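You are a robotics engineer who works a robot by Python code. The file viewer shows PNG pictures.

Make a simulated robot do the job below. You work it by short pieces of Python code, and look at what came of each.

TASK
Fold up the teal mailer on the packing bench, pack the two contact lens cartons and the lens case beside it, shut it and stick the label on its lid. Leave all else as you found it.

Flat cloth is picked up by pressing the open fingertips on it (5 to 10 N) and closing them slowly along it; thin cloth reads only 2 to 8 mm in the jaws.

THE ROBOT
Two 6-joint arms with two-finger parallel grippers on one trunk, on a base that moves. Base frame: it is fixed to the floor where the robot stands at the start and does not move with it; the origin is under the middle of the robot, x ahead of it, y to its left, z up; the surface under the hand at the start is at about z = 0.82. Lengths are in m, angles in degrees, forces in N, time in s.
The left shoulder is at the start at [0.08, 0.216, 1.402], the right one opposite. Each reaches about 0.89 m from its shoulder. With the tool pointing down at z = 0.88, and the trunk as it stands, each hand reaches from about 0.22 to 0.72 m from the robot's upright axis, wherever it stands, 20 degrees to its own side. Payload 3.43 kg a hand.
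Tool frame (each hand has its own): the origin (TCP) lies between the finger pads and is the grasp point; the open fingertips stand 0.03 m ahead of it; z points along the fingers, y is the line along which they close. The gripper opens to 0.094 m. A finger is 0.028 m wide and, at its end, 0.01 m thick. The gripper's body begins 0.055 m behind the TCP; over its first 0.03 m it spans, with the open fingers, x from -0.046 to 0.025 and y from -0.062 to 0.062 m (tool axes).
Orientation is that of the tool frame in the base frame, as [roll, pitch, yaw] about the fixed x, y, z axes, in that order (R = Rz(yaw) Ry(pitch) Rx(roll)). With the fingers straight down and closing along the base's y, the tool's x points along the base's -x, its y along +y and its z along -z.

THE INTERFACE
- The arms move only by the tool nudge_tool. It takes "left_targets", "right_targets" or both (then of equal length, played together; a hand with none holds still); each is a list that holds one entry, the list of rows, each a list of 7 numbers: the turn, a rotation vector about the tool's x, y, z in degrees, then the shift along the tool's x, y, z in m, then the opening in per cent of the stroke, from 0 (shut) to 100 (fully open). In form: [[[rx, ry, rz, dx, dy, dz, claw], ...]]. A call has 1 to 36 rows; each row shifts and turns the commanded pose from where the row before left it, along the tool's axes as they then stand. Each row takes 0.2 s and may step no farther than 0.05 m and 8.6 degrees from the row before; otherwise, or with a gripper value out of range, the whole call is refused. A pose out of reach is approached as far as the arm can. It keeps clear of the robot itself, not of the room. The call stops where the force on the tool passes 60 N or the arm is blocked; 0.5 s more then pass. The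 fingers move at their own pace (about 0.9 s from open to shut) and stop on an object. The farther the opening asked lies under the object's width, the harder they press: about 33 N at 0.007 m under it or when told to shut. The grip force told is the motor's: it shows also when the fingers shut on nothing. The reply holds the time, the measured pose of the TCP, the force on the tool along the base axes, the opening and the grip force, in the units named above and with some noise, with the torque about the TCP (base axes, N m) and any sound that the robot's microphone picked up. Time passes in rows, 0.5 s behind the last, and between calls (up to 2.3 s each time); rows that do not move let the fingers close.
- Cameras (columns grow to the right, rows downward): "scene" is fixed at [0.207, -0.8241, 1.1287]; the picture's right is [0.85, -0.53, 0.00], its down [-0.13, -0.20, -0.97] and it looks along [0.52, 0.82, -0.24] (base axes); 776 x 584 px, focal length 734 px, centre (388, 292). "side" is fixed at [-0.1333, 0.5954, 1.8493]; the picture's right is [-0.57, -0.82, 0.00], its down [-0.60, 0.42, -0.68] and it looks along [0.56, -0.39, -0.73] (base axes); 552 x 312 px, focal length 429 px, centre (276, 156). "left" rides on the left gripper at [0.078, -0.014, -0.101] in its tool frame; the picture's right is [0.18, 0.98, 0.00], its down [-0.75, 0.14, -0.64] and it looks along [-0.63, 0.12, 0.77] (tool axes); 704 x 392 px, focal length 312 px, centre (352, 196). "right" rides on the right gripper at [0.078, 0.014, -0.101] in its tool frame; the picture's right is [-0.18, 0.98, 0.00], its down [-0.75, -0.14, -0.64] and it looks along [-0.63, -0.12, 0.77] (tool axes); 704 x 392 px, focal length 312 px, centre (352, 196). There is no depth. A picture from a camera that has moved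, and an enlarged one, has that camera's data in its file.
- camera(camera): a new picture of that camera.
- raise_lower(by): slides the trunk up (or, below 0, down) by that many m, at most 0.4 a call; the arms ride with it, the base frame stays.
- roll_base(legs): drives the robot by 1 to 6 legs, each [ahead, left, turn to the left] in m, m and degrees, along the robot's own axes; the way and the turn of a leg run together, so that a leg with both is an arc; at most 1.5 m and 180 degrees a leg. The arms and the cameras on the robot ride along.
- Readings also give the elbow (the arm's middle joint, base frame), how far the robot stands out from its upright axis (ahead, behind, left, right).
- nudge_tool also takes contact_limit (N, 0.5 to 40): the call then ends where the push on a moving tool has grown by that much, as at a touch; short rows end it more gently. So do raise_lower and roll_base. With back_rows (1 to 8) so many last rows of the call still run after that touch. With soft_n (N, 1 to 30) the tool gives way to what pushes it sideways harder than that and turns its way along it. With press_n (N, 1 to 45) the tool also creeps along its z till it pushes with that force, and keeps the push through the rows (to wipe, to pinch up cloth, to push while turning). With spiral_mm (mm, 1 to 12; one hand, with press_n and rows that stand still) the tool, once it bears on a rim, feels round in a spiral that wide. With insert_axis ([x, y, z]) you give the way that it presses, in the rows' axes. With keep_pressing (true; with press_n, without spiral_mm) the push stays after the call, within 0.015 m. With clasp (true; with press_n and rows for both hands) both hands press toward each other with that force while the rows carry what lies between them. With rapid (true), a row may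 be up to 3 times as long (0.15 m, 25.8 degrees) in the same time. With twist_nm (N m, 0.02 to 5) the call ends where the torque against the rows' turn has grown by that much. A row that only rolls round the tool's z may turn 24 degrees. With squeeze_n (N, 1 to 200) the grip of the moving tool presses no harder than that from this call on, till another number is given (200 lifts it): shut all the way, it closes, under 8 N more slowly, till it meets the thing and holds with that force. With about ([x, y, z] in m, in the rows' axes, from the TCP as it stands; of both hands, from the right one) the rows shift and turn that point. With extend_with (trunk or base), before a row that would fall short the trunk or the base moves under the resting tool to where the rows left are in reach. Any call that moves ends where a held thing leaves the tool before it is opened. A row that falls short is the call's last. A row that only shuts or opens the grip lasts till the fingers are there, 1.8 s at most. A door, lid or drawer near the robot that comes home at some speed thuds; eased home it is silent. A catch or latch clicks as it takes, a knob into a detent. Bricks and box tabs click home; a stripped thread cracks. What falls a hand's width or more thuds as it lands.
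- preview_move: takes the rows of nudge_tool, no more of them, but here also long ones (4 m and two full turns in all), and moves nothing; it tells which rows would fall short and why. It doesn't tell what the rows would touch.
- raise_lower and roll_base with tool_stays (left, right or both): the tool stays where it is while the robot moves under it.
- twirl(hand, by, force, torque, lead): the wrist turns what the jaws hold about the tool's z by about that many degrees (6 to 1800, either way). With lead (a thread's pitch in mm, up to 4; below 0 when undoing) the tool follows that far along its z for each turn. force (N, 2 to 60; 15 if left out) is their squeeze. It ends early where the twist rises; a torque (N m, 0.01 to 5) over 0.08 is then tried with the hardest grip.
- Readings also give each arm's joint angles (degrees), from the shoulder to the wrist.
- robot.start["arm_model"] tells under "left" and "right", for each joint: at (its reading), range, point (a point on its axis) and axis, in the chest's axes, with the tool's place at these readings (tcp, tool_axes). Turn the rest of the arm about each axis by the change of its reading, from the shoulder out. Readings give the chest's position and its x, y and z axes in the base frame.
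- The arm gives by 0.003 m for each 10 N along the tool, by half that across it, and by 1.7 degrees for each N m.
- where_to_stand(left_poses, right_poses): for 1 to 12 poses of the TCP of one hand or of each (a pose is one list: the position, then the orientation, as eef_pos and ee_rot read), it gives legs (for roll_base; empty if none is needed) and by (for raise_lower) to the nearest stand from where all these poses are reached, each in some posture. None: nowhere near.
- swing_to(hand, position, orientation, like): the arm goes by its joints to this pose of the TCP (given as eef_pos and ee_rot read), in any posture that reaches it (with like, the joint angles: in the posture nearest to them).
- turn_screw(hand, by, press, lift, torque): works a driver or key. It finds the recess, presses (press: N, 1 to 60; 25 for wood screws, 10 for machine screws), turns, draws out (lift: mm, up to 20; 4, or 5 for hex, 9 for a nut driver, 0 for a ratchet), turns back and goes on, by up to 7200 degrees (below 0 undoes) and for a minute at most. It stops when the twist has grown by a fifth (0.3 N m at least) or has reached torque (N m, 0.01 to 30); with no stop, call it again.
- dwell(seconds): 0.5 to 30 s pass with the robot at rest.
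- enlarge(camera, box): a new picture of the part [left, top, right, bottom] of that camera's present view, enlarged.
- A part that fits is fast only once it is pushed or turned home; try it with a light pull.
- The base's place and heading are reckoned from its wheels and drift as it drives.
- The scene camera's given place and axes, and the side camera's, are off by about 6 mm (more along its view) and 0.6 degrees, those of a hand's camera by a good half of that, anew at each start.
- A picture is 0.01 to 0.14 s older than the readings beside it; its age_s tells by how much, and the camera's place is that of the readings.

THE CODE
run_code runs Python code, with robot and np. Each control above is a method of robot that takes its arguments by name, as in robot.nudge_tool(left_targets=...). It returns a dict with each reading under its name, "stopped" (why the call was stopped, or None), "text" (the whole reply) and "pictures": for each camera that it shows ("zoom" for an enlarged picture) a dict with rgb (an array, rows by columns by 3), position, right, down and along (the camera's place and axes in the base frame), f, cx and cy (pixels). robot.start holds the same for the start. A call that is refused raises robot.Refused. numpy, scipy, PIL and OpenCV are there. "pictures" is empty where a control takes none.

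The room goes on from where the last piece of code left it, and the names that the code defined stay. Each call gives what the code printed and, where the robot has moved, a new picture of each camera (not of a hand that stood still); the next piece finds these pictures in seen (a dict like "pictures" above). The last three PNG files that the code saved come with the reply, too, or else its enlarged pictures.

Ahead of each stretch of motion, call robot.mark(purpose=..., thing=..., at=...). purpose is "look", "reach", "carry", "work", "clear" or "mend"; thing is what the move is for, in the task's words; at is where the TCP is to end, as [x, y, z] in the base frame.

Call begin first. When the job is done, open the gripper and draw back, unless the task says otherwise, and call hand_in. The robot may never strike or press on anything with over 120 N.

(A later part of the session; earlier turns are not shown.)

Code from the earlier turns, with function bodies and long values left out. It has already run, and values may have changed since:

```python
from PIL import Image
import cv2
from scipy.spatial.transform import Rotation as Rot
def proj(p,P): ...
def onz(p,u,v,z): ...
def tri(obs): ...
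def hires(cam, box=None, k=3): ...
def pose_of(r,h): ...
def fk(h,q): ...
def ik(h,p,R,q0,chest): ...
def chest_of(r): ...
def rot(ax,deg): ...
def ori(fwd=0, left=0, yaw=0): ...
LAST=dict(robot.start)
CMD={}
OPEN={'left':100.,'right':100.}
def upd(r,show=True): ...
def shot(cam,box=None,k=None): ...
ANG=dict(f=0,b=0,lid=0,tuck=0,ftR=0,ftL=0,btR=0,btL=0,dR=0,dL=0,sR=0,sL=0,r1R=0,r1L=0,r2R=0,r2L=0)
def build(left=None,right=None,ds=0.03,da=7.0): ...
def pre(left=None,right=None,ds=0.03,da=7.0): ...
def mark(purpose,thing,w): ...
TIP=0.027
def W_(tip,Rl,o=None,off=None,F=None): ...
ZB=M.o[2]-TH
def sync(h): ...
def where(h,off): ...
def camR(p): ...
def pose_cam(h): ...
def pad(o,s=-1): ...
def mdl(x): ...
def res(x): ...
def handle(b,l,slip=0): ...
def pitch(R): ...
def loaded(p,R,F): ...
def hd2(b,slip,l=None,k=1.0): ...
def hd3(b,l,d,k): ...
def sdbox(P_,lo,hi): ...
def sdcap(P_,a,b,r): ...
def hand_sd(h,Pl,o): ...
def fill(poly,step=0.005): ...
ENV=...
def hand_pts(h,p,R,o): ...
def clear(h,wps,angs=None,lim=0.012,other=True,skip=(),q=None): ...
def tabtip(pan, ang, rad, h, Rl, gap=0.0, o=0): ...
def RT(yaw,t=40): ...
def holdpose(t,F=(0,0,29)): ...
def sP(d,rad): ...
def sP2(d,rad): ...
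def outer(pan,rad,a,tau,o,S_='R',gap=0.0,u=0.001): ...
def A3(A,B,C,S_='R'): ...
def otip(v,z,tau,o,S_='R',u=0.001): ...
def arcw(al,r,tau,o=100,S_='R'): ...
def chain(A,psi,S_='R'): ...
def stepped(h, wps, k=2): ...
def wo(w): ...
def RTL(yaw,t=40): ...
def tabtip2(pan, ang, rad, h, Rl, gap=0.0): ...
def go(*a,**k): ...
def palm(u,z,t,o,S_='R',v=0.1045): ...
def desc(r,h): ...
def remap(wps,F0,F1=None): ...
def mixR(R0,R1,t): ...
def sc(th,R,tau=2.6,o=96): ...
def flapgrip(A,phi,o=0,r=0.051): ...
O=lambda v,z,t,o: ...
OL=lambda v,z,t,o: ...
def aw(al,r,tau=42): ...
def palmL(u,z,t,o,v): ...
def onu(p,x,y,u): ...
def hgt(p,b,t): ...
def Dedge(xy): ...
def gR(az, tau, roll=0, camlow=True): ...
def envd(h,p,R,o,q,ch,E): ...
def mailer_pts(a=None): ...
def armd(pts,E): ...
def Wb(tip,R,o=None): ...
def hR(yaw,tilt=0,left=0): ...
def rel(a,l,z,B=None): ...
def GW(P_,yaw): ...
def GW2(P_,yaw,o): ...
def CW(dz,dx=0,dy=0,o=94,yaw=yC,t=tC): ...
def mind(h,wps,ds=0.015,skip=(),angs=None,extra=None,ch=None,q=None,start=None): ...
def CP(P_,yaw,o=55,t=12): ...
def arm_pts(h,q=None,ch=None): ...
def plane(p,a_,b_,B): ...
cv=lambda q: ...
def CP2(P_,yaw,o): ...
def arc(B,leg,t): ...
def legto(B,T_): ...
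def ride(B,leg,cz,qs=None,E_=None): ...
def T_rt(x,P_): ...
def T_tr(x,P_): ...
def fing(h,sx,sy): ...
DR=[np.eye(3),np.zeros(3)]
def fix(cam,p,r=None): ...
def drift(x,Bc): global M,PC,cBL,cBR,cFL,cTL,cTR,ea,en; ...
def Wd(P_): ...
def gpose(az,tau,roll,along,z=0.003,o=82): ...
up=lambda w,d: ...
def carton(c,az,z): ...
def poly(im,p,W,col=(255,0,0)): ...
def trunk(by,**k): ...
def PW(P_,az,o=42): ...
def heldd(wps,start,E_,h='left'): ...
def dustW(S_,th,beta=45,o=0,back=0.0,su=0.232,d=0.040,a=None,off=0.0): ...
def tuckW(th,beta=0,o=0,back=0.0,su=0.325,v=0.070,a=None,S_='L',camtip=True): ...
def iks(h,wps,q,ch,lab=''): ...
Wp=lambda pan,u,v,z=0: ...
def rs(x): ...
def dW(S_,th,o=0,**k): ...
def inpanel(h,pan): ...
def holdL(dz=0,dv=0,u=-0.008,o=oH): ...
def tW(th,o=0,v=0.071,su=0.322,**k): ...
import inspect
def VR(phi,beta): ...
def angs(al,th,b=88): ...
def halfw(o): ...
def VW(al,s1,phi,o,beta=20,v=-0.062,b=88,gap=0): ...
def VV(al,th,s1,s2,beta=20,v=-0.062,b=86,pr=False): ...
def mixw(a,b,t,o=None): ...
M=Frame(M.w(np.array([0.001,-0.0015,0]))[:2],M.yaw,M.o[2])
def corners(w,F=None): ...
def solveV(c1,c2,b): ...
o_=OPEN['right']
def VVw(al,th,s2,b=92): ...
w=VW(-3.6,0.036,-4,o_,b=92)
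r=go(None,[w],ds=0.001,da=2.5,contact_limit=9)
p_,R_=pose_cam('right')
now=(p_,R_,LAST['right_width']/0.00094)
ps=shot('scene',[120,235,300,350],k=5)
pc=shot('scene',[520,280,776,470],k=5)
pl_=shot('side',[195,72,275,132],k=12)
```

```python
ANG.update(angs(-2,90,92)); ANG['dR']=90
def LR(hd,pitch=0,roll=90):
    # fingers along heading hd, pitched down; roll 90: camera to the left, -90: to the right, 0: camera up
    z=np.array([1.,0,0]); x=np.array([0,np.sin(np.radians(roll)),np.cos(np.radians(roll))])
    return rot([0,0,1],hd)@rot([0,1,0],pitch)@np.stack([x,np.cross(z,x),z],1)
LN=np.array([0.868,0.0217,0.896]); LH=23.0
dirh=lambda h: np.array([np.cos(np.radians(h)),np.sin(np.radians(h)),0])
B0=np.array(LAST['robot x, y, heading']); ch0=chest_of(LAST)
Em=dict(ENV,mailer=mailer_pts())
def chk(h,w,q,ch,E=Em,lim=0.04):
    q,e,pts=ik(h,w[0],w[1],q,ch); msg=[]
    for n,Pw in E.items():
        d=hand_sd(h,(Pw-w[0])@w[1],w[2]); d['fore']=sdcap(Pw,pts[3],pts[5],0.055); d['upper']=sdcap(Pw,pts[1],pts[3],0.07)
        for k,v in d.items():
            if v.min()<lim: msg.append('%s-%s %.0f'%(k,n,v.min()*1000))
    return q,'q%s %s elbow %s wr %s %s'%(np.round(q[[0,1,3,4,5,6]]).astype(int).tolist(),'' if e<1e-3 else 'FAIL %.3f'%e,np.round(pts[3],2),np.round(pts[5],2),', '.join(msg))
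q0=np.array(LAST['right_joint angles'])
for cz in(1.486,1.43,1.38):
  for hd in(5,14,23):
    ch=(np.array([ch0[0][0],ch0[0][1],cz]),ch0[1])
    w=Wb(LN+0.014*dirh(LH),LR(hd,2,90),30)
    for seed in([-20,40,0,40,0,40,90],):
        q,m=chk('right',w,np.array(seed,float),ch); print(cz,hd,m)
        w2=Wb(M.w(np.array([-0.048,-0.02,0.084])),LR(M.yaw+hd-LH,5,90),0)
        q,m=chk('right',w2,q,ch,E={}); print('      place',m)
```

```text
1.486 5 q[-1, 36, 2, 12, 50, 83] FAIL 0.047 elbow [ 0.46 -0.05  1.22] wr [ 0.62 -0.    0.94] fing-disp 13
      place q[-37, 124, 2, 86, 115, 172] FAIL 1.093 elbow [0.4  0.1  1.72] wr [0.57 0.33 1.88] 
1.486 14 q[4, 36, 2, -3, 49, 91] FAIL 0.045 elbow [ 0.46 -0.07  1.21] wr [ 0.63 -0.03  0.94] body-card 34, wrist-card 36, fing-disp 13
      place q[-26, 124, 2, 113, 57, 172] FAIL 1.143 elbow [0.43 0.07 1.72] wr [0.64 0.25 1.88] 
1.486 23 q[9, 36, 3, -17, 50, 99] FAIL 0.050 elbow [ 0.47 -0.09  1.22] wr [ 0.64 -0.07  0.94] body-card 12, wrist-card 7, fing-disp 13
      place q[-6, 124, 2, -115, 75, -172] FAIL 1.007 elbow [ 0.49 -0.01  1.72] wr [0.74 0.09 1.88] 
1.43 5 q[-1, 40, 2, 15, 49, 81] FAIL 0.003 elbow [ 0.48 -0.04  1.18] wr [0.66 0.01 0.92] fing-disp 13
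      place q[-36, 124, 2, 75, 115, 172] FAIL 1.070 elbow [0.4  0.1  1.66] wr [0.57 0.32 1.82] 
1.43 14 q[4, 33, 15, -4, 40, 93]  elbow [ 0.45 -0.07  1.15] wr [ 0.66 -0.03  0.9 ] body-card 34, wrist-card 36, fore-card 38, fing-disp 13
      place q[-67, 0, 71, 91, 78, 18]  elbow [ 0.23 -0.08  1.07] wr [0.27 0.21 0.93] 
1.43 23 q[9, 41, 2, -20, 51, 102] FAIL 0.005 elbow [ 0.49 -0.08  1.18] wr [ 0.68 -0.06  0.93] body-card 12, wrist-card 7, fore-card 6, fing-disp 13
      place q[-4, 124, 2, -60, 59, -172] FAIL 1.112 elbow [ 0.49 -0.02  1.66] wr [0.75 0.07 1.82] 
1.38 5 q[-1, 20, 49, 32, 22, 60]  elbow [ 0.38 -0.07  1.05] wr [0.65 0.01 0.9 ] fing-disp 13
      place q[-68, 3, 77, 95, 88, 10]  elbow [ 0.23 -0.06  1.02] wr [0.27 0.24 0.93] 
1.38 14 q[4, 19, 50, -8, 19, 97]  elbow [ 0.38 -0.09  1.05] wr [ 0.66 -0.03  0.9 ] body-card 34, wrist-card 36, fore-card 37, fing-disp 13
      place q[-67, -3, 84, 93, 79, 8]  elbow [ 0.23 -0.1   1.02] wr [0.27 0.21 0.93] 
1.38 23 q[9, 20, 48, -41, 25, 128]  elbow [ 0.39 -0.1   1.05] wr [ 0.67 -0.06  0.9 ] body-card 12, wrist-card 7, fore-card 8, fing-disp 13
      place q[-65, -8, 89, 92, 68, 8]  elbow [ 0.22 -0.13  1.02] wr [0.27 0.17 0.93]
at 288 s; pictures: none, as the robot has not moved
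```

```python
def pose6(w): return [float(x) for x in np.r_[w[0],Rot.from_matrix(w[1]).as_euler('xyz',degrees=True)]]
HD=12
PIN=Wb(LN+0.014*dirh(LH),LR(HD,2,90),30)
PLC=Wb(M.w(np.array([-0.048,-0.02,0.084])),LR(M.yaw+HD-LH,5,90),0)
PLCb=Wb(M.w(np.array([-0.085,-0.02,0.084])),LR(M.yaw+HD-LH,5,90),30)
for lean in(19,):
    LP=W_([0.035,-0.02,0.075],RTL(90,lean),0)
for nm,kw in(('pin',dict(right_poses=[pose6(PIN)])),('plc',dict(right_poses=[pose6(PLC),pose6(PLCb)])),('both',dict(right_poses=[pose6(PIN),pose6(PLC),pose6(PLCb)])),('plc+L',dict(right_poses=[pose6(PLC),pose6(PLCb)],left_poses=[pose6(LP)]))):
    print(nm,robot.where_to_stand(**kw)['text'])
ql=np.array(LAST['left_joint angles'])
for cz in(1.486,1.44,1.39):
  for back in(0,0.1):
    ch=(np.r_[ch0[0][:2]-back*dirh(B0[2])[:2],cz],ch0[1])
    print(cz,back,'L',chk('left',LP,ql,ch,E={})[1]); print('      Lhover',chk('left',W_([0.02,0.06,0.13],RTL(90,19),0),ql,ch,E={})[1])
    print('      R',chk('right',PLC,np.array([-60,0,0,80,90,78,10.]),ch,E={})[1])
```

```text
pin legs: []
by: -0.3
plc legs: [[-0.075, 0.075, 0.0]]
by: -0.1
both legs: [[0.0, 0.15, 0.0]]
by: -0.3
plc+L legs: [[0.0, 0.15, 0.0]]
by: -0.2
1.486 0 L q[-14, 16, 75, 19, -88, -80]  elbow [0.25 0.3  1.15] wr [0.57 0.31 1.12] 
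      Lhover q[-4, 12, 90, 19, -102, -85]  elbow [0.22 0.32 1.14] wr [0.53 0.39 1.17] 
      R q[-67, 8, 49, 90, 80, 32]  elbow [ 0.24 -0.03  1.13] wr [0.27 0.22 0.93] 
1.486 0.1 L q[-11, 37, 41, 19, -76, -86]  elbow [0.26 0.29 1.22] wr [0.57 0.31 1.12] 
      Lhover q[-3, 30, 64, 19, -94, -89]  elbow [0.22 0.32 1.19] wr [0.53 0.39 1.17] 
      R q[-53, 21, 29, 79, 70, 41]  elbow [0.19 0.01 1.16] wr [0.27 0.22 0.93] 
1.44 0 L q[-14, 16, 84, 19, -96, -77]  elbow [0.25 0.3  1.1 ] wr [0.57 0.31 1.12] 
      Lhover q[-4, 14, 97, 20, -109, -83]  elbow [0.23 0.32 1.1 ] wr [0.53 0.39 1.17] 
      R q[-67, 2, 66, 92, 80, 21]  elbow [ 0.23 -0.06  1.08] wr [0.27 0.22 0.93] 
1.44 0.1 L q[-11, 34, 54, 19, -86, -83]  elbow [0.25 0.29 1.16] wr [0.57 0.31 1.12] 
      Lhover q[-3, 30, 72, 19, -101, -86]  elbow [0.22 0.32 1.15] wr [0.53 0.39 1.17] 
      R q[-53, 12, 54, 85, 68, 24]  elbow [ 0.17 -0.04  1.09] wr [0.27 0.22 0.93] 
1.39 0 L q[-14, 17, 91, 19, -104, -74]  elbow [0.25 0.3  1.06] wr [0.57 0.31 1.12] 
      Lhover q[-4, 16, 103, 22, -115, -79] FAIL 0.011 elbow [0.24 0.33 1.05] wr [0.53 0.39 1.17] 
      R q[-67, -1, 80, 93, 81, 10]  elbow [ 0.23 -0.09  1.03] wr [0.27 0.22 0.93] 
1.39 0.1 L q[-11, 34, 64, 19, -95, -80]  elbow [0.25 0.29 1.11] wr [0.57 0.31 1.12] 
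      Lhover q[-3, 31, 78, 20, -109, -84]  elbow [0.23 0.32 1.1 ] wr [0.53 0.39 1.17] 
      R q[-53, 7, 70, 90, 67, 12]  elbow [ 0.16 -0.07  1.04] wr [0.27 0.22 0.93]
at 288 s; pictures: scene, side
```

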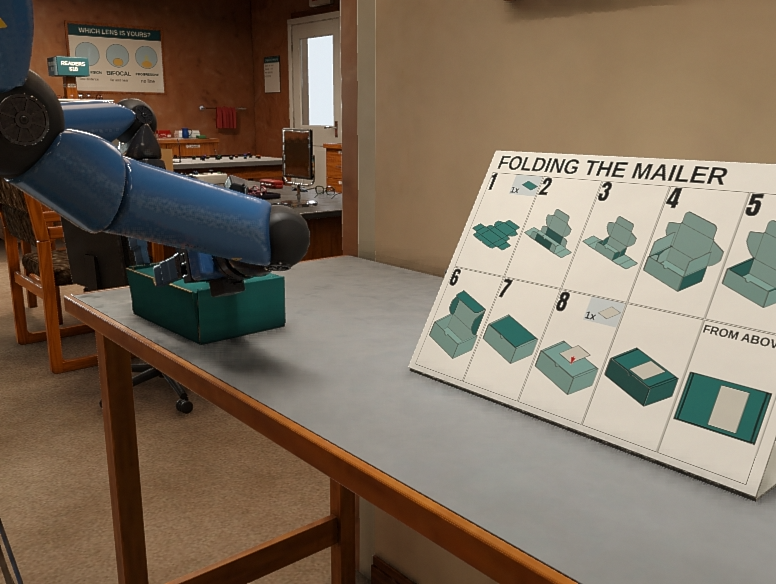

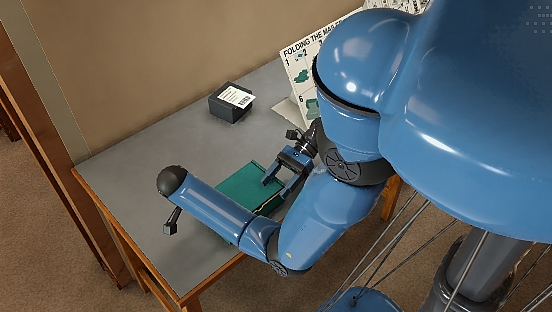

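```python
HD=13
UP=(CMD['right'][0]+M.R@np.array([0,-0.02,0.06]),CMD['right'][1],40)
qa,m=chk('right',UP,q0,ch0); print(m)
DZ=0.10
PRE=Wb(LN-0.05*dirh(HD)+[0,0,DZ],LR(HD,2,90),40)
qb,m=chk('right',PRE,np.array([3,15,0,55,0,20,90.]),ch0); print(m)
def fkw(h,q,ch):
    P_,Q_,pts,axs=fk(h,q); return ch[1]@P_+ch[0],ch[1]@Q_
for t in np.linspace(0,1,9):
    q=qa+(qb-qa)*t; p,R=fkw('right',q,ch0); print(round(t,2),np.round(p+R@[0,0,TIP],3),np.round(R[:,2],2),chk('right',(p,R,40),q,ch0,lim=0.06)[1].split('wr')[1])
chL=(ch0[0]-[0,0,DZ],ch0[1])
for d in(-0.05,-0.02,0.014): print(chk('right',Wb(LN+d*dirh(HD),LR(HD,2,90),40),qb,chL,lim=0.06)[1])
```

```text
q[4, -3, 86, 70, -89, 87]  elbow [ 0.24 -0.11  1.12] wr [ 0.55 -0.05  1.05] 
q[4, 7, 66, -6, 15, 95]  elbow [ 0.31 -0.1   1.13] wr [ 0.59 -0.04  1.  ] 
0.0 [0.498 0.162 0.968] [-0.22  0.91 -0.34]  [ 0.55 -0.05  1.05] fing-mailer 57
0.12 [0.553 0.151 0.924] [-0.01  0.86 -0.51]  [ 0.56 -0.05  1.04] fing-mailer 11
0.25 [0.608 0.127 0.89 ] [ 0.2   0.75 -0.63]  [ 0.56 -0.05  1.04] fing-mailer 9
0.38 [0.661 0.094 0.871] [ 0.41  0.61 -0.68]  [ 0.57 -0.05  1.03] fing-mailer 47
0.5 [0.71  0.059 0.87 ] [ 0.59  0.45 -0.67]  [ 0.57 -0.05  1.02] 
0.62 [0.753 0.029 0.885] [ 0.75  0.32 -0.58]  [ 0.58 -0.04  1.02] body-card 48
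0.75 [0.787 0.009 0.915] [ 0.88  0.23 -0.43]  [ 0.58 -0.04  1.01] body-card 43
0.88 [0.809 0.002 0.954] [ 0.95  0.19 -0.24]  [ 0.59 -0.04  1.01] fing-card 58, body-card 45
1.0 [0.819 0.01  0.996] [ 0.97  0.22 -0.03]  [ 0.59 -0.04  1.  ] body-card 50
q[4, 7, 66, -6, 15, 95]  elbow [ 0.31 -0.1   1.03] wr [ 0.59 -0.04  0.9 ] body-card 33, wrist-card 52, fing-disp 49
q[4, 13, 59, -5, 17, 94]  elbow [ 0.34 -0.09  1.04] wr [ 0.62 -0.03  0.9 ] body-card 33, wrist-card 41, fore-card 57, fing-disp 24
q[4, 20, 48, -4, 20, 93]  elbow [ 0.38 -0.08  1.06] wr [ 0.66 -0.03  0.9 ] body-card 35, wrist-card 37, fore-card 39, fing-disp 17
at 288 s; pictures: none, as the robot has not moved
```

```python
UP=(CMD['right'][0]+M.R@np.array([0.0,-0.008,0.045]),CMD['right'][1],OPEN['right'])
mark('clear','lid of the mailer',UP)
r=go(None,[UP],ds=0.015)
ps=shot('scene',[120,235,300,350],k=5); Image.fromarray(np.clip(np.asarray(ps['rgb']).astype(float)**0.8*4.2,0,255).astype(np.uint8)).save('b.png')
```

```text
right err mm [-1.8 -1.4  1.4] deg 0.3
t 289.6 stopped: None
  left tipM [ -4.7 118.2  72.7] rot [-179.7, 19.8, 102.1] F(M) [-1.2 -1.  26.2] w 0.0605 g 0.5 q [  5   9   0  84  20 -96 -96]
  right tipM [-64.8 -65.8 129.5] rot [-167.9, -69.8, 90.8] F(M) [ 0.3  0.3 -0.5] w 0.0648 g 0.0 q [  2  -3   0  83  70 -87  86]
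  >> right joints allow a turn about the tool's z of: [80.0, -250.0]
at 290 s; pictures: scene, right, side, b.png
```

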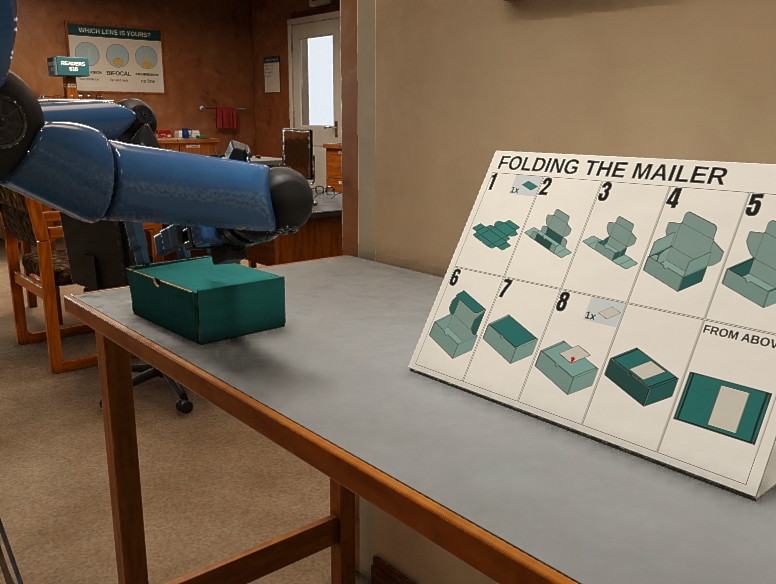

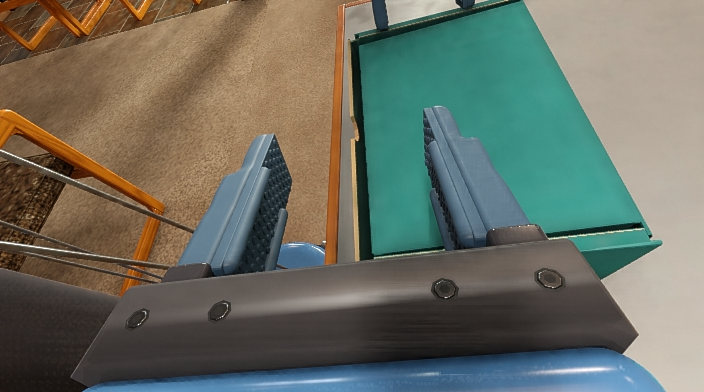

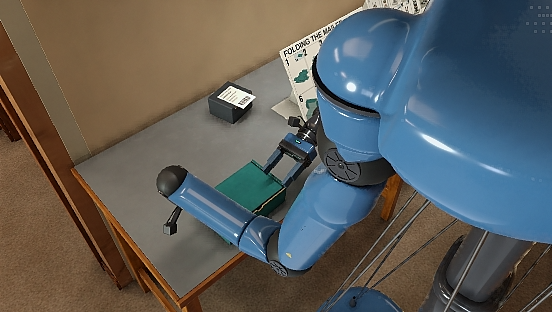

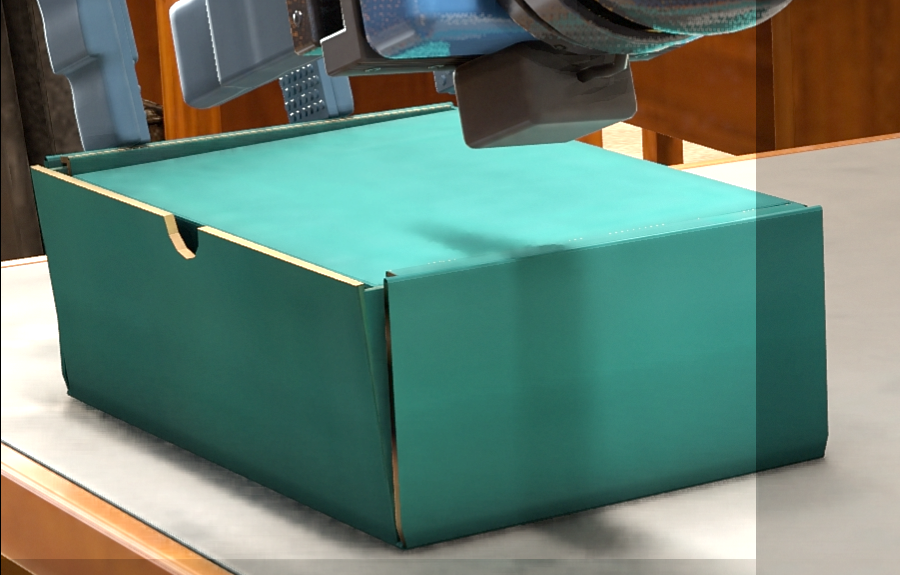

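```python
def byW(wr,R,o): return (np.asarray(wr,float)+R@[0,0,0.205],R,o)
w0=CMD['right'][0]-CMD['right'][1]@[0,0,0.205]; print(w0)
wE=np.array([0.575,-0.040,1.095]); RE=LR(13,36,90)
rv=Rot.from_matrix(CMD['right'][1].T@RE).as_rotvec(); print(np.degrees(np.linalg.norm(rv)))
ST=[byW(w0+(wE-w0)*min(1,t*1.15),CMD['right'][1]@Rot.from_rotvec(rv*t).as_matrix(),69-29*t) for t in(0.25,0.5,0.75,1.0)]
q=np.array(LAST['right_joint angles'])
for w in ST:
    q,m=chk('right',w,q,ch0,lim=0.06); print(np.round(w[0]+w[1]@[0,0,TIP],3),m)
qa=q; PRE=Wb(LN-0.05*dirh(HD)+[0,0,0.09],LR(HD,2,90),40); qb,m=chk('right',PRE,np.array([3,15,0,55,0,20,90.]),ch0); print(m)
for t in np.linspace(0,1,5):
    q=qa+(qb-qa)*t; p,R=fkw('right',q,ch0); print(round(t,2),np.round(p+R@[0,0,TIP],3),np.round(R[:,2],2),chk('right',(p,R,40),q,ch0,lim=0.06)[1].split('wr ')[1])
pL,RL=pose_cam('left'); print(np.round(M.l(pL+RL@[0,0,TIP])*1000,1),np.round(M.l(CMD['left'][0]+CMD['left'][1]@[0,0,TIP])*1000,1))
LPARK=W_([0.03,0.085,0.112],ori(10,10,-90),0)
for cz in(1.486,1.396): print(chk('left',LPARK,ql,(np.r_[ch0[0][:2],cz],ch0[1]),lim=0.05)[1])
```

```text
[ 0.54644361 -0.03843661  1.03242125]
88.18361967025602
[0.56  0.151 0.917] q[2, -2, 85, 55, -74, 81]  elbow [ 0.25 -0.11  1.12] wr [ 0.55 -0.04  1.05] fing-mailer 1
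[0.632 0.111 0.906] q[3, -1, 88, 40, -62, 80]  elbow [ 0.26 -0.11  1.12] wr [ 0.56 -0.04  1.07] fing-mailer 30
[0.703 0.059 0.923] q[3, 0, 90, 22, -50, 82]  elbow [ 0.26 -0.11  1.12] wr [ 0.57 -0.04  1.09] 
[0.758 0.002 0.959] q[3, 0, 91, 1, -37, 89]  elbow [ 0.26 -0.11  1.12] wr [ 0.58 -0.04  1.1 ] 
q[4, 8, 63, -5, 17, 95]  elbow [ 0.31 -0.1   1.13] wr [ 0.59 -0.04  0.99] 
0.0 [0.758 0.002 0.959] [ 0.79  0.18 -0.59] [ 0.58 -0.04  1.1 ] 
0.25 [0.785 0.003 0.961] [ 0.87  0.18 -0.46] [ 0.58 -0.04  1.07] 
0.5 [0.804 0.004 0.967] [ 0.93  0.19 -0.32] [ 0.59 -0.04  1.04] body-card 57
0.75 [0.816 0.007 0.976] [ 0.96  0.2  -0.18] [ 0.59 -0.04  1.02] body-card 49
1.0 [0.819 0.01  0.986] [ 0.97  0.22 -0.03] [ 0.59 -0.04  0.99] body-card 47
[ -6.7 116.9  72.3] [ -4.4 116.6  62.6]
q[-5, 7, 95, 10, -92, -86]  elbow [0.19 0.31 1.13] wr [0.51 0.37 1.16] fing-mailer 33
q[-5, 11, 107, 10, -107, -83]  elbow [0.21 0.32 1.05] wr [0.51 0.37 1.16] fing-mailer 33
at 290 s; pictures: none, as the robot has not moved
```

```python
ST=[byW(wr,LR(*e),o) for wr,e,o in(([0.552,-0.040,1.05],(85,20,12),62),([0.560,-0.041,1.068],(62,22,36),55),([0.568,-0.041,1.083],(37,27,63),47),([0.576,-0.040,1.092],(13,34,90),40))]
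q=np.array(LAST['right_joint angles'])
for w in ST:
    q,m=chk('right',w,q,ch0,lim=0.06); print(np.round(w[0]+w[1]@[0,0,TIP],3),m)
qa=q
sync('left'); print(np.round(M.l(CMD['left'][0]+CMD['left'][1]@[0,0,TIP])*1000,1))
LUP=(CMD['left'][0]+np.array([0,0,0.03]),CMD['left'][1],OPEN['left'])
LPARK=W_([0.03,0.085,0.115],ori(10,10,-90),0)
pre([LUP,LPARK],ST,ds=0.04,da=8.3)
D=build([LUP,LPARK],ST,0.04,8.3)
for w in D['left']: print(np.round(M.l(w[0]+w[1]@[0,0,TIP])*1000,1),round(w[2]),chk('left',w,ql,ch0,lim=0.05)[1].split('wr ')[1])
```

```text
[0.571 0.177 0.971] q[2, -2, 86, 71, -71, 78]  elbow [ 0.25 -0.11  1.12] wr [ 0.55 -0.04  1.05] fing-mailer 55
[0.661 0.149 0.981] q[3, -2, 88, 64, -51, 68]  elbow [ 0.25 -0.11  1.12] wr [ 0.56 -0.04  1.07] fing-mailer 53
[0.733 0.083 0.978] q[3, -1, 90, 40, -35, 71]  elbow [ 0.26 -0.11  1.12] wr [ 0.57 -0.04  1.08] 
[0.763 0.003 0.962] q[3, 0, 90, 1, -35, 89]  elbow [ 0.27 -0.11  1.12] wr [ 0.58 -0.04  1.09] 
[ -4.4 116.6  62.4]
15 rows: every row is in reach
[ -4.4 116.6  68.4] 64 [0.5  0.44 1.11] fing-mailer -3
[ -4.4 116.6  74.4] 64 [0.5  0.44 1.12] fing-mailer 3
[ -4.4 116.6  80.4] 64 [0.5  0.44 1.12] fing-mailer 9
[ -4.4 116.6  86.4] 64 [0.5  0.44 1.13] fing-mailer 14
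[ -4.4 116.6  92.4] 64 [0.5  0.44 1.14] fing-mailer 20
[ -1.  113.4  94.6] 58 [0.5  0.43 1.14] fing-mailer 21
[  2.5 110.2  96.8] 51 [0.5  0.43 1.14] fing-mailer 21
[  5.9 107.1  99. ] 45 [0.5  0.42 1.15] fing-mailer 22
[  9.4 103.9 101.2] 38 [0.5  0.41 1.15] fing-mailer 23
[ 12.8 100.7 103.5] 32 [0.5  0.41 1.15] fing-mailer 25
[ 16.2  97.6 105.8] 26 [0.5  0.4  1.16] fing-mailer 26
[ 19.7  94.4 108. ] 19 [0.5  0.39 1.16] fing-mailer 29
[ 23.1  91.3 110.3] 13 [0.51 0.38 1.16] fing-mailer 31
[ 26.6  88.1 112.7] 6 [0.51 0.38 1.16] fing-mailer 33
[ 30.  85. 115.] 0 [0.51 0.37 1.17] fing-mailer 36
at 290 s; pictures: scene, side
```

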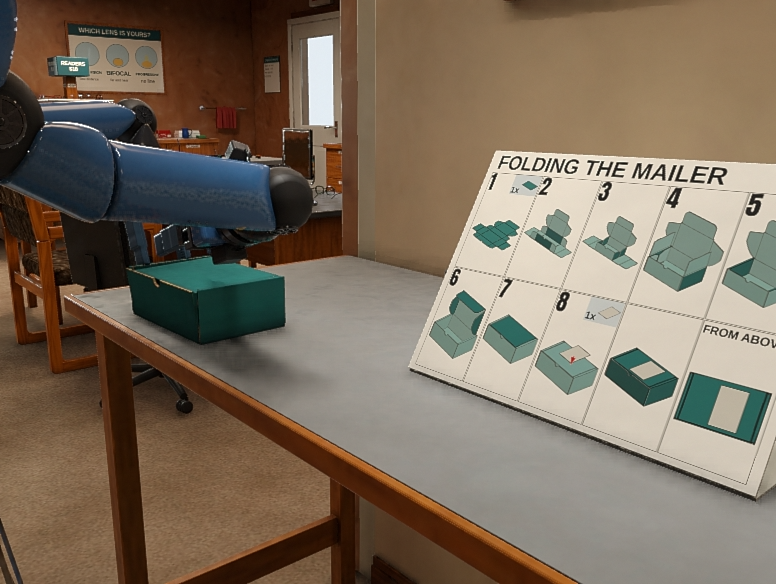

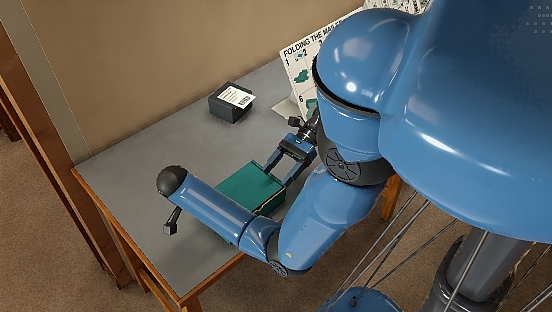

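```python
mark('reach','label',ST[-1])
r=go([LUP,LPARK],ST,ds=0.04,da=8.3)
for h in('left','right'):
    p_,R_=pose_cam(h); print(h,np.round(M.l(p_+R_@[0,0,TIP])*1000,1), np.round(M.l(CMD[h][0]+CMD[h][1]@[0,0,TIP])*1000,1))
pr3=shot('right',None); Image.fromarray(np.asarray(pr3['rgb']).astype(np.uint8)).resize((1408,784)).save('a.png')
```

```text
left err mm [-0.1  1.2 -0.9] deg 0.9
right err mm [-1.  -1.4  0.3] deg 0.7
t 293.8 stopped: None
  left tipM [ 29.9  86.6 114. ] rot [170.2, 9.2, 102.4] F(M) [-0.1 -1.4  0.5] w 0.0 g 1.5 q [ -6   7   0  96   8 -92 -85]
  right tipM [ 162.3 -288.5  137.2] rot [124.3, -0.5, 103.4] F(M) [ 0.3 -1.1  0. ] w 0.038 g 0.0 q [  4   0   0  91   2 -35  87]
  >> left joints allow a turn about the tool's z of: [80.0, -250.0] | right joints allow a turn about the tool's z of: [80.0, -260.0]
left [ 28.6  85.2 113.7] [ 30.  85. 115.]
right [ 163.4 -288.1  135.6] [ 163.4 -287.3  136.9]
at 294 s; pictures: scene, right, left, side, a.png
```

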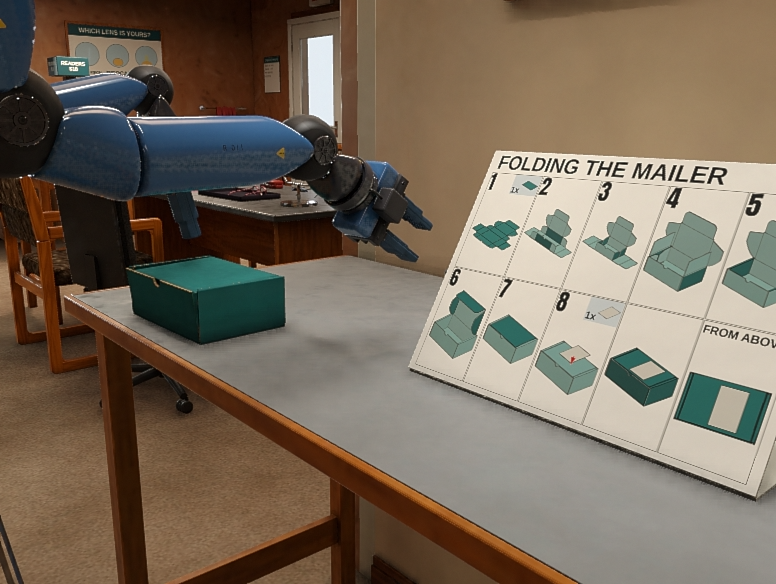

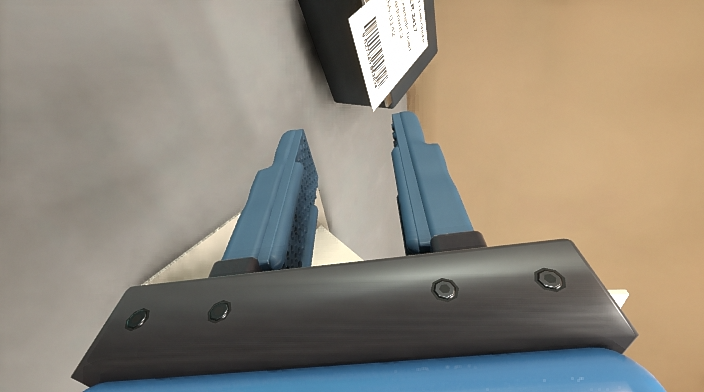

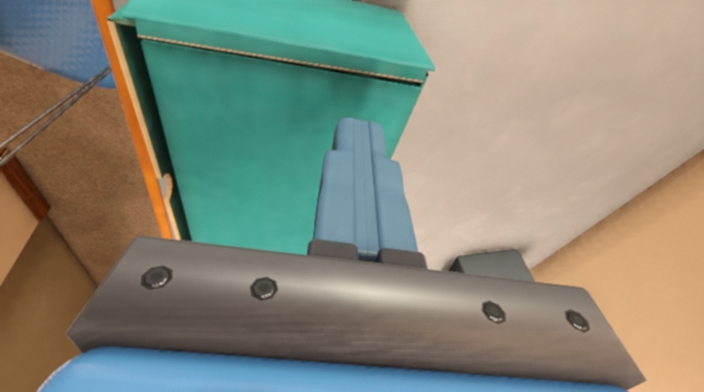

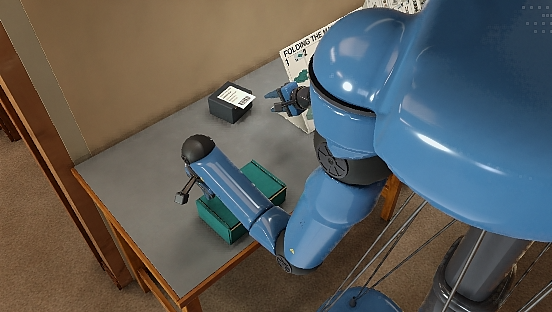

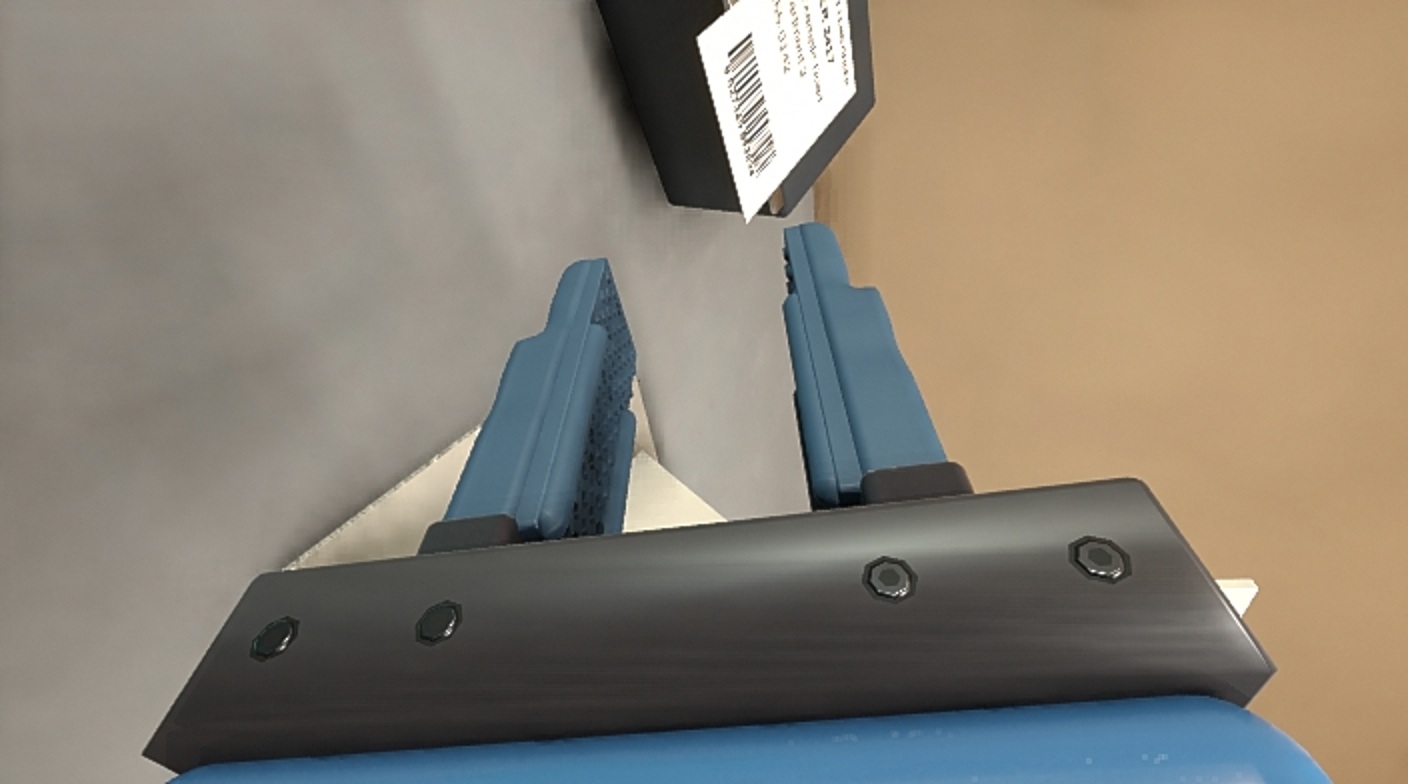

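```python
pr3=shot('right',[320,0,450,130],k=6); Image.fromarray(np.asarray(pr3['rgb']).astype(np.uint8)).save('a.png')
pd=shot('side',[195,30,345,150],k=6); im=np.asarray(pd['rgb']).astype(np.uint8).copy()
for uv in proj(pd,ENV['card'][::2]):
    if 0<=uv[0]<im.shape[1] and 0<=uv[1]<im.shape[0]: cv2.circle(im,(int(uv[0]),int(uv[1])),1,(255,0,0),-1)
Image.fromarray(im).save('b.png')
pq=shot('right'); im=np.asarray(pq['rgb']).astype(np.uint8).copy()
for X in ENV['card']:
    if (X-pq['position'])@pq['along']>0.03:
        uv=proj(pq,X)[0]
        if 0<=uv[0]<im.shape[1] and 0<=uv[1]<im.shape[0]: cv2.circle(im,(int(uv[0]),int(uv[1])),1,(255,0,0),-1)
Image.fromarray(im).save('c.png')
```

```text
at 294 s; pictures: a.png, b.png, c.png
```

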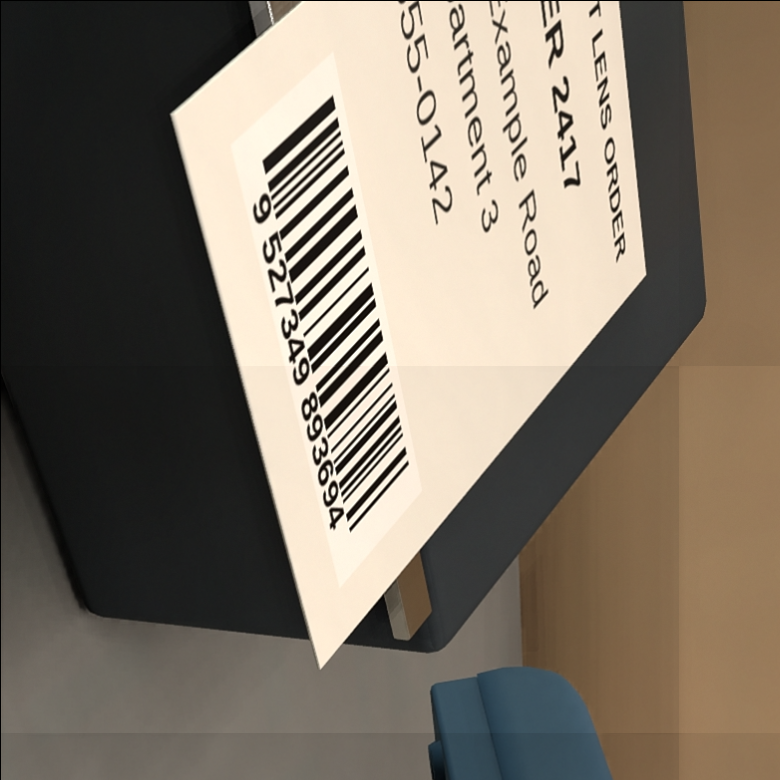

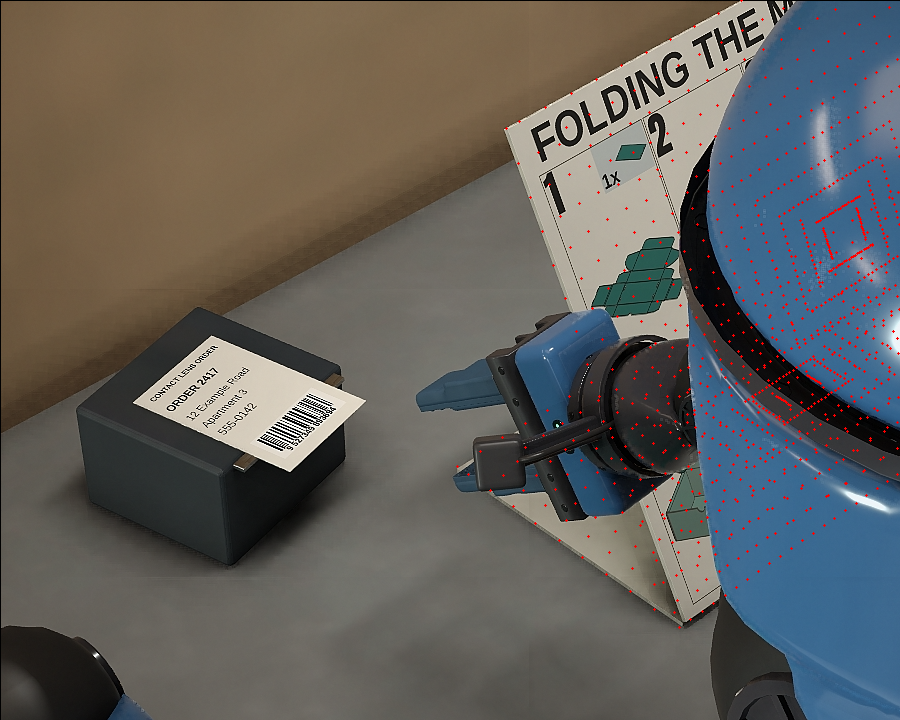

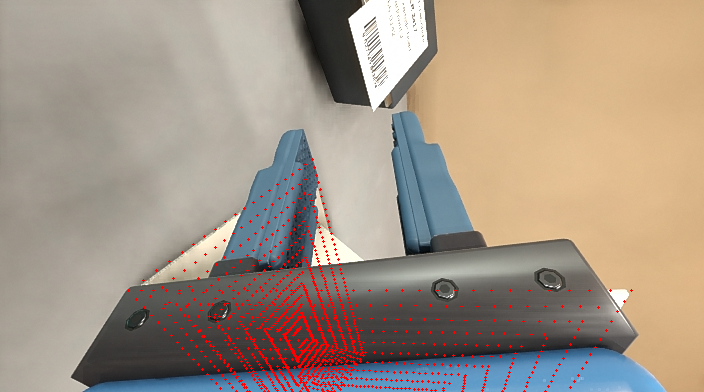

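```python
for a,b in(((173,115),(581,440)),((321,668),(732,297)),((647,273),(422,167))):
    X,res=tri([(pr3,*a),(pl_,*b)]); print(np.round(X,4),res)
for z in(0.894,0.897,0.90):
    C=np.array([onz(pr3,*uv,z) for uv in((173,115),(321,668),(647,273))]); print(z,np.round(C[:,:2],4).tolist(),np.round([np.linalg.norm(C[0]-C[1]),np.linalg.norm(C[1]-C[2])],4),np.degrees(np.arctan2(*(C[2]-C[1])[[1,0]])),np.degrees(np.arctan2(*(C[0]-C[1])[[1,0]]))-90)
```

```text
[0.8533 0.0564 0.8954] [array([-5.9, -1.8]), array([ 0.1, -2.1])]
[ 0.8838 -0.0139  0.8952] [array([-3.5, -3.2]), array([ 1.2, -1.8])]
[0.9885 0.0307 0.8957] [array([-4.7, -4.5]), array([ 1.7, -3.1])]
0.894 [[0.8563, 0.0562], [0.8866, -0.0152], [0.9945, 0.0296]] [0.0776 0.1167] 22.52316724714366 23.00334775276893
0.897 [[0.8522, 0.0562], [0.8819, -0.0138], [0.9876, 0.03]] [0.076  0.1144] 22.52316724714369 23.00334775276893
0.9 [[0.8482, 0.0561], [0.8773, -0.0124], [0.9808, 0.0305]] [0.0745 0.1121] 22.523167247143686 23.003347752768946
at 294 s; pictures: none, as the robot has not moved
```

```python
LN=np.array([0.8683,0.0213,0.896]); LH=22.8
PRE=Wb(LN-0.04*dirh(HD)+[0,0,0.09],LR(HD,1,90),40)
qb,m=chk('right',PRE,np.array([3,15,0,55,0,20,90.]),ch0); print(m)
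robot.mark(purpose='reach',thing='label',at=[round(float(x),4) for x in PRE[0]-[0,0,0.09]])
e6=pose6(PRE)
r=upd(robot.swing_to(hand='right',position=e6[:3],orientation=e6[3:],like=[float(x) for x in qb]))
CMD['right']=(PRE[0],PRE[1])
print(r['right_joint angles'],r['chest position'])
assert r['stopped'] is None and r['right_joint angles'][5]>5 and np.linalg.norm(pose_of(r,'right')[0]-PRE[0])<0.01
r=trunk(-0.09,tool_stays='left')
for h in('left','right'):
    p_,R_=pose_cam(h); print(h,np.round(p_+R_@[0,0,TIP],4), np.round(CMD[h][0]+CMD[h][1]@[0,0,TIP],4),np.degrees(Rot.from_matrix(CMD[h][1].T@R_).as_rotvec()))
pr4=shot('right',[260,0,440,200],k=4); Image.fromarray(np.asarray(pr4['rgb']).astype(np.uint8)).save('a.png')
```

```text
q[4, 10, 59, -4, 20, 94]  elbow [ 0.32 -0.1   1.14] wr [ 0.6  -0.04  0.99] 
t 295.7 stopped: None
  left tipM [ 30.1  86.6 113.9] rot [170.2, 9.2, 102.4] F(M) [ 1.3 -0.1  0.4] w 0.0 g 1.9 q [ -6   7   0  96   8 -92 -85]
  right tipM [ 229.  -291.7  159.3] rot [91.1, 0.1, 102.9] F(M) [ 0.3 -0.1  0.1] w 0.038 g 0.0 q [ 4  9  0 60 -5 19 94]
[4.2, 9.3, 0.0, 60.5, -4.8, 19.2, 94.5] [0.0952, 0.0711, 1.4854]
t 297.6 stopped: None
  left tipM [ 30.4  86.7 114.4] rot [169.9, 9.0, 102.4] F(M) [ 0.4  0.5 -0.4] w 0.0 g 1.3 q [  -6   10    0  108    9 -107  -83]
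  right tipM [ 229.6 -292.3   69.5] rot [91.2, 0.0, 102.9] F(M) [-0.1  1.  -0.7] w 0.038 g 0.1 q [ 4 10  0 60 -5 20 94]
chest [0.0951, 0.0724, 1.3972]
left [0.5533 0.3393 0.9387] [0.5547 0.3392 0.9403] [-0.20300617  0.92602053 -0.13754534]
right [0.8308 0.011  0.8969] [0.8293 0.0123 0.8978] [ 0.15370095 -0.05966576  0.02412206]
at 298 s; pictures: scene, right, side, a.png
```

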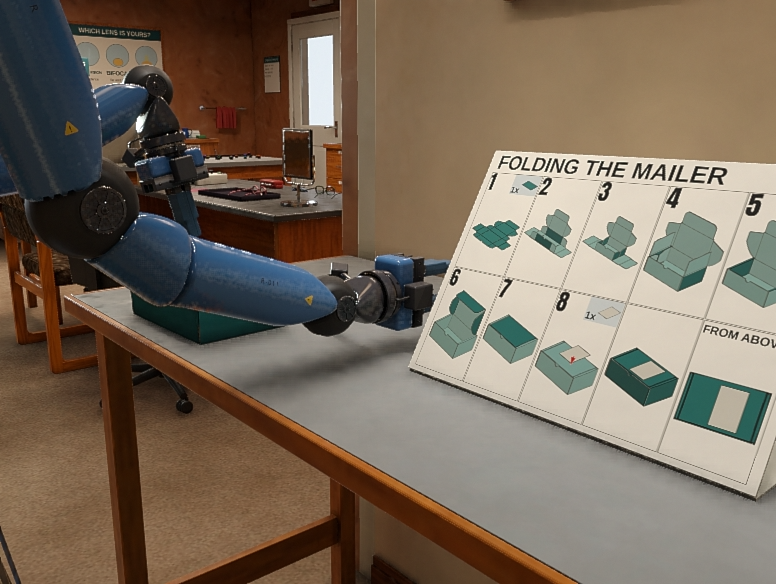

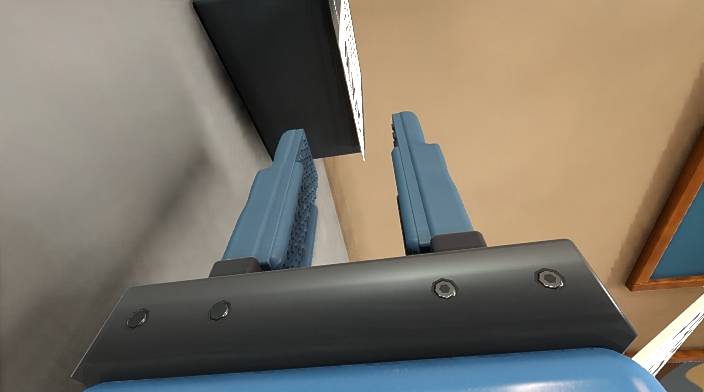

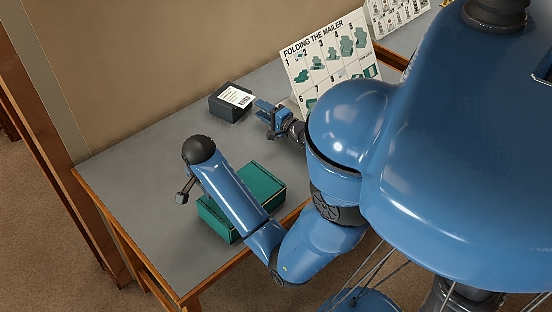

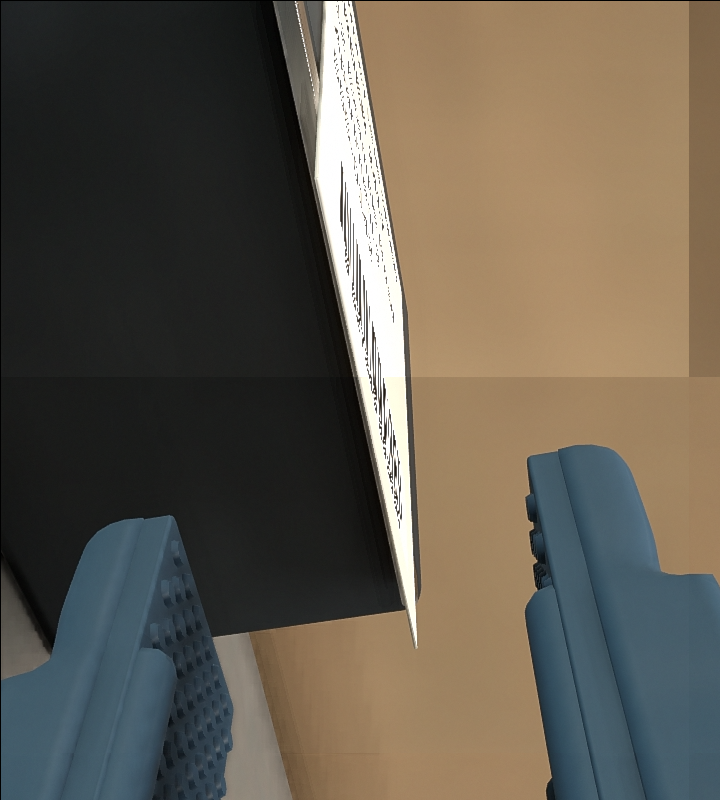

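```python
p_,R_=pose_cam('right')
for a,b in(((173,115),(317,180)),((321,668),(417,648))):
    X,res=tri([(pr3,*a),(pr4,*b)]); print(np.round(X,4),res,'in tool',np.round(R_.T@(X-p_)*1000,1))
CMD['right']=(p_,CMD['right'][1])
PIN=Wb(LN+0.014*dirh(HD),LR(HD,0.3,90),24)
chn=chest_of(LAST); qn=np.array(LAST['right_joint angles'])
print(chk('right',PIN,qn,chn,lim=0.05)[1])
pre(None,[PIN])
```

```text
[0.8528 0.0552 0.8966] [array([-0.1, 10. ]), array([-1.1, -9.5])] in tool [38.2  0.3 58.3]
[ 0.8812 -0.0147  0.8971] [array([-2.6,  7.9]), array([ 0.2, -7.2])] in tool [-36.3   1.1  70.3]
q[4, 22, 41, -3, 27, 93]  elbow [ 0.39 -0.08  1.07] wr [ 0.66 -0.03  0.9 ] body-card 34, wrist-card 36, fore-card 36, fing-disp 10
2 rows: every row is in reach
at 298 s; pictures: scene, side
```

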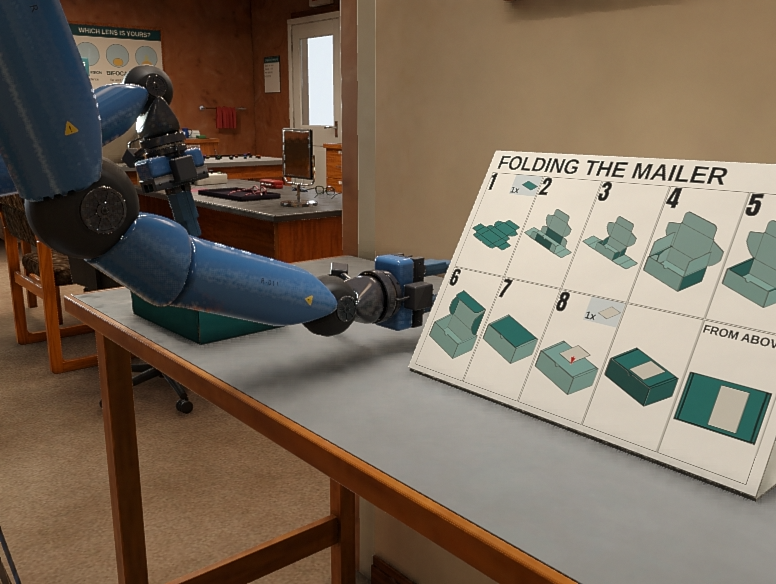

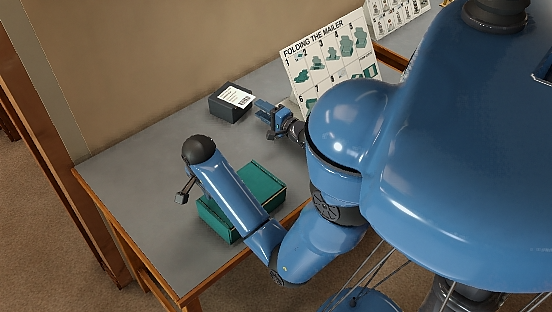

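```python
PIN=Wb(LN+0.0128*dirh(HD)+[0,0,0.0008],LR(HD,0.3,90),16)
mark('reach','label',PIN)
r=go(None,[PIN],ds=0.013)
p_,R_=pose_cam('right'); print(np.round(p_+R_@[0,0,TIP],4), np.round(CMD['right'][0]+CMD['right'][1]@[0,0,TIP],4),np.degrees(Rot.from_matrix(CMD['right'][1].T@R_).as_rotvec()))
pr5=shot('right',[290,40,420,240],k=4); Image.fromarray(np.asarray(pr5['rgb']).astype(np.uint8)).save('a.png')
pd=shot('side',[215,72,295,132],k=12); Image.fromarray(np.asarray(pd['rgb']).astype(np.uint8)).save('b.png')
```

```text
right err mm [-2.4  3.5 -2.4] deg 0.2
t 298.9 stopped: None
  left tipM [ 30.4  86.6 113.6] rot [169.9, 9.1, 102.3] F(M) [-0.8 -0.5 -0.5] w 0.0 g 1.2 q [  -6   10    0  108    9 -107  -83]
  right tipM [ 280.1 -288.2   69. ] rot [90.4, 0.0, 102.8] F(M) [ 0.5 -0.2  0.4] w 0.0149 g 0.0 q [ 4 21  0 42 -2 26 92]
  >> right joints allow a turn about the tool's z of: [80.0, -260.0]
[0.8789 0.0264 0.8956] [0.8808 0.0242 0.8968] [ 0.13298538  0.04977606 -0.06984574]
at 299 s; pictures: scene, right, side, a.png, b.png
```

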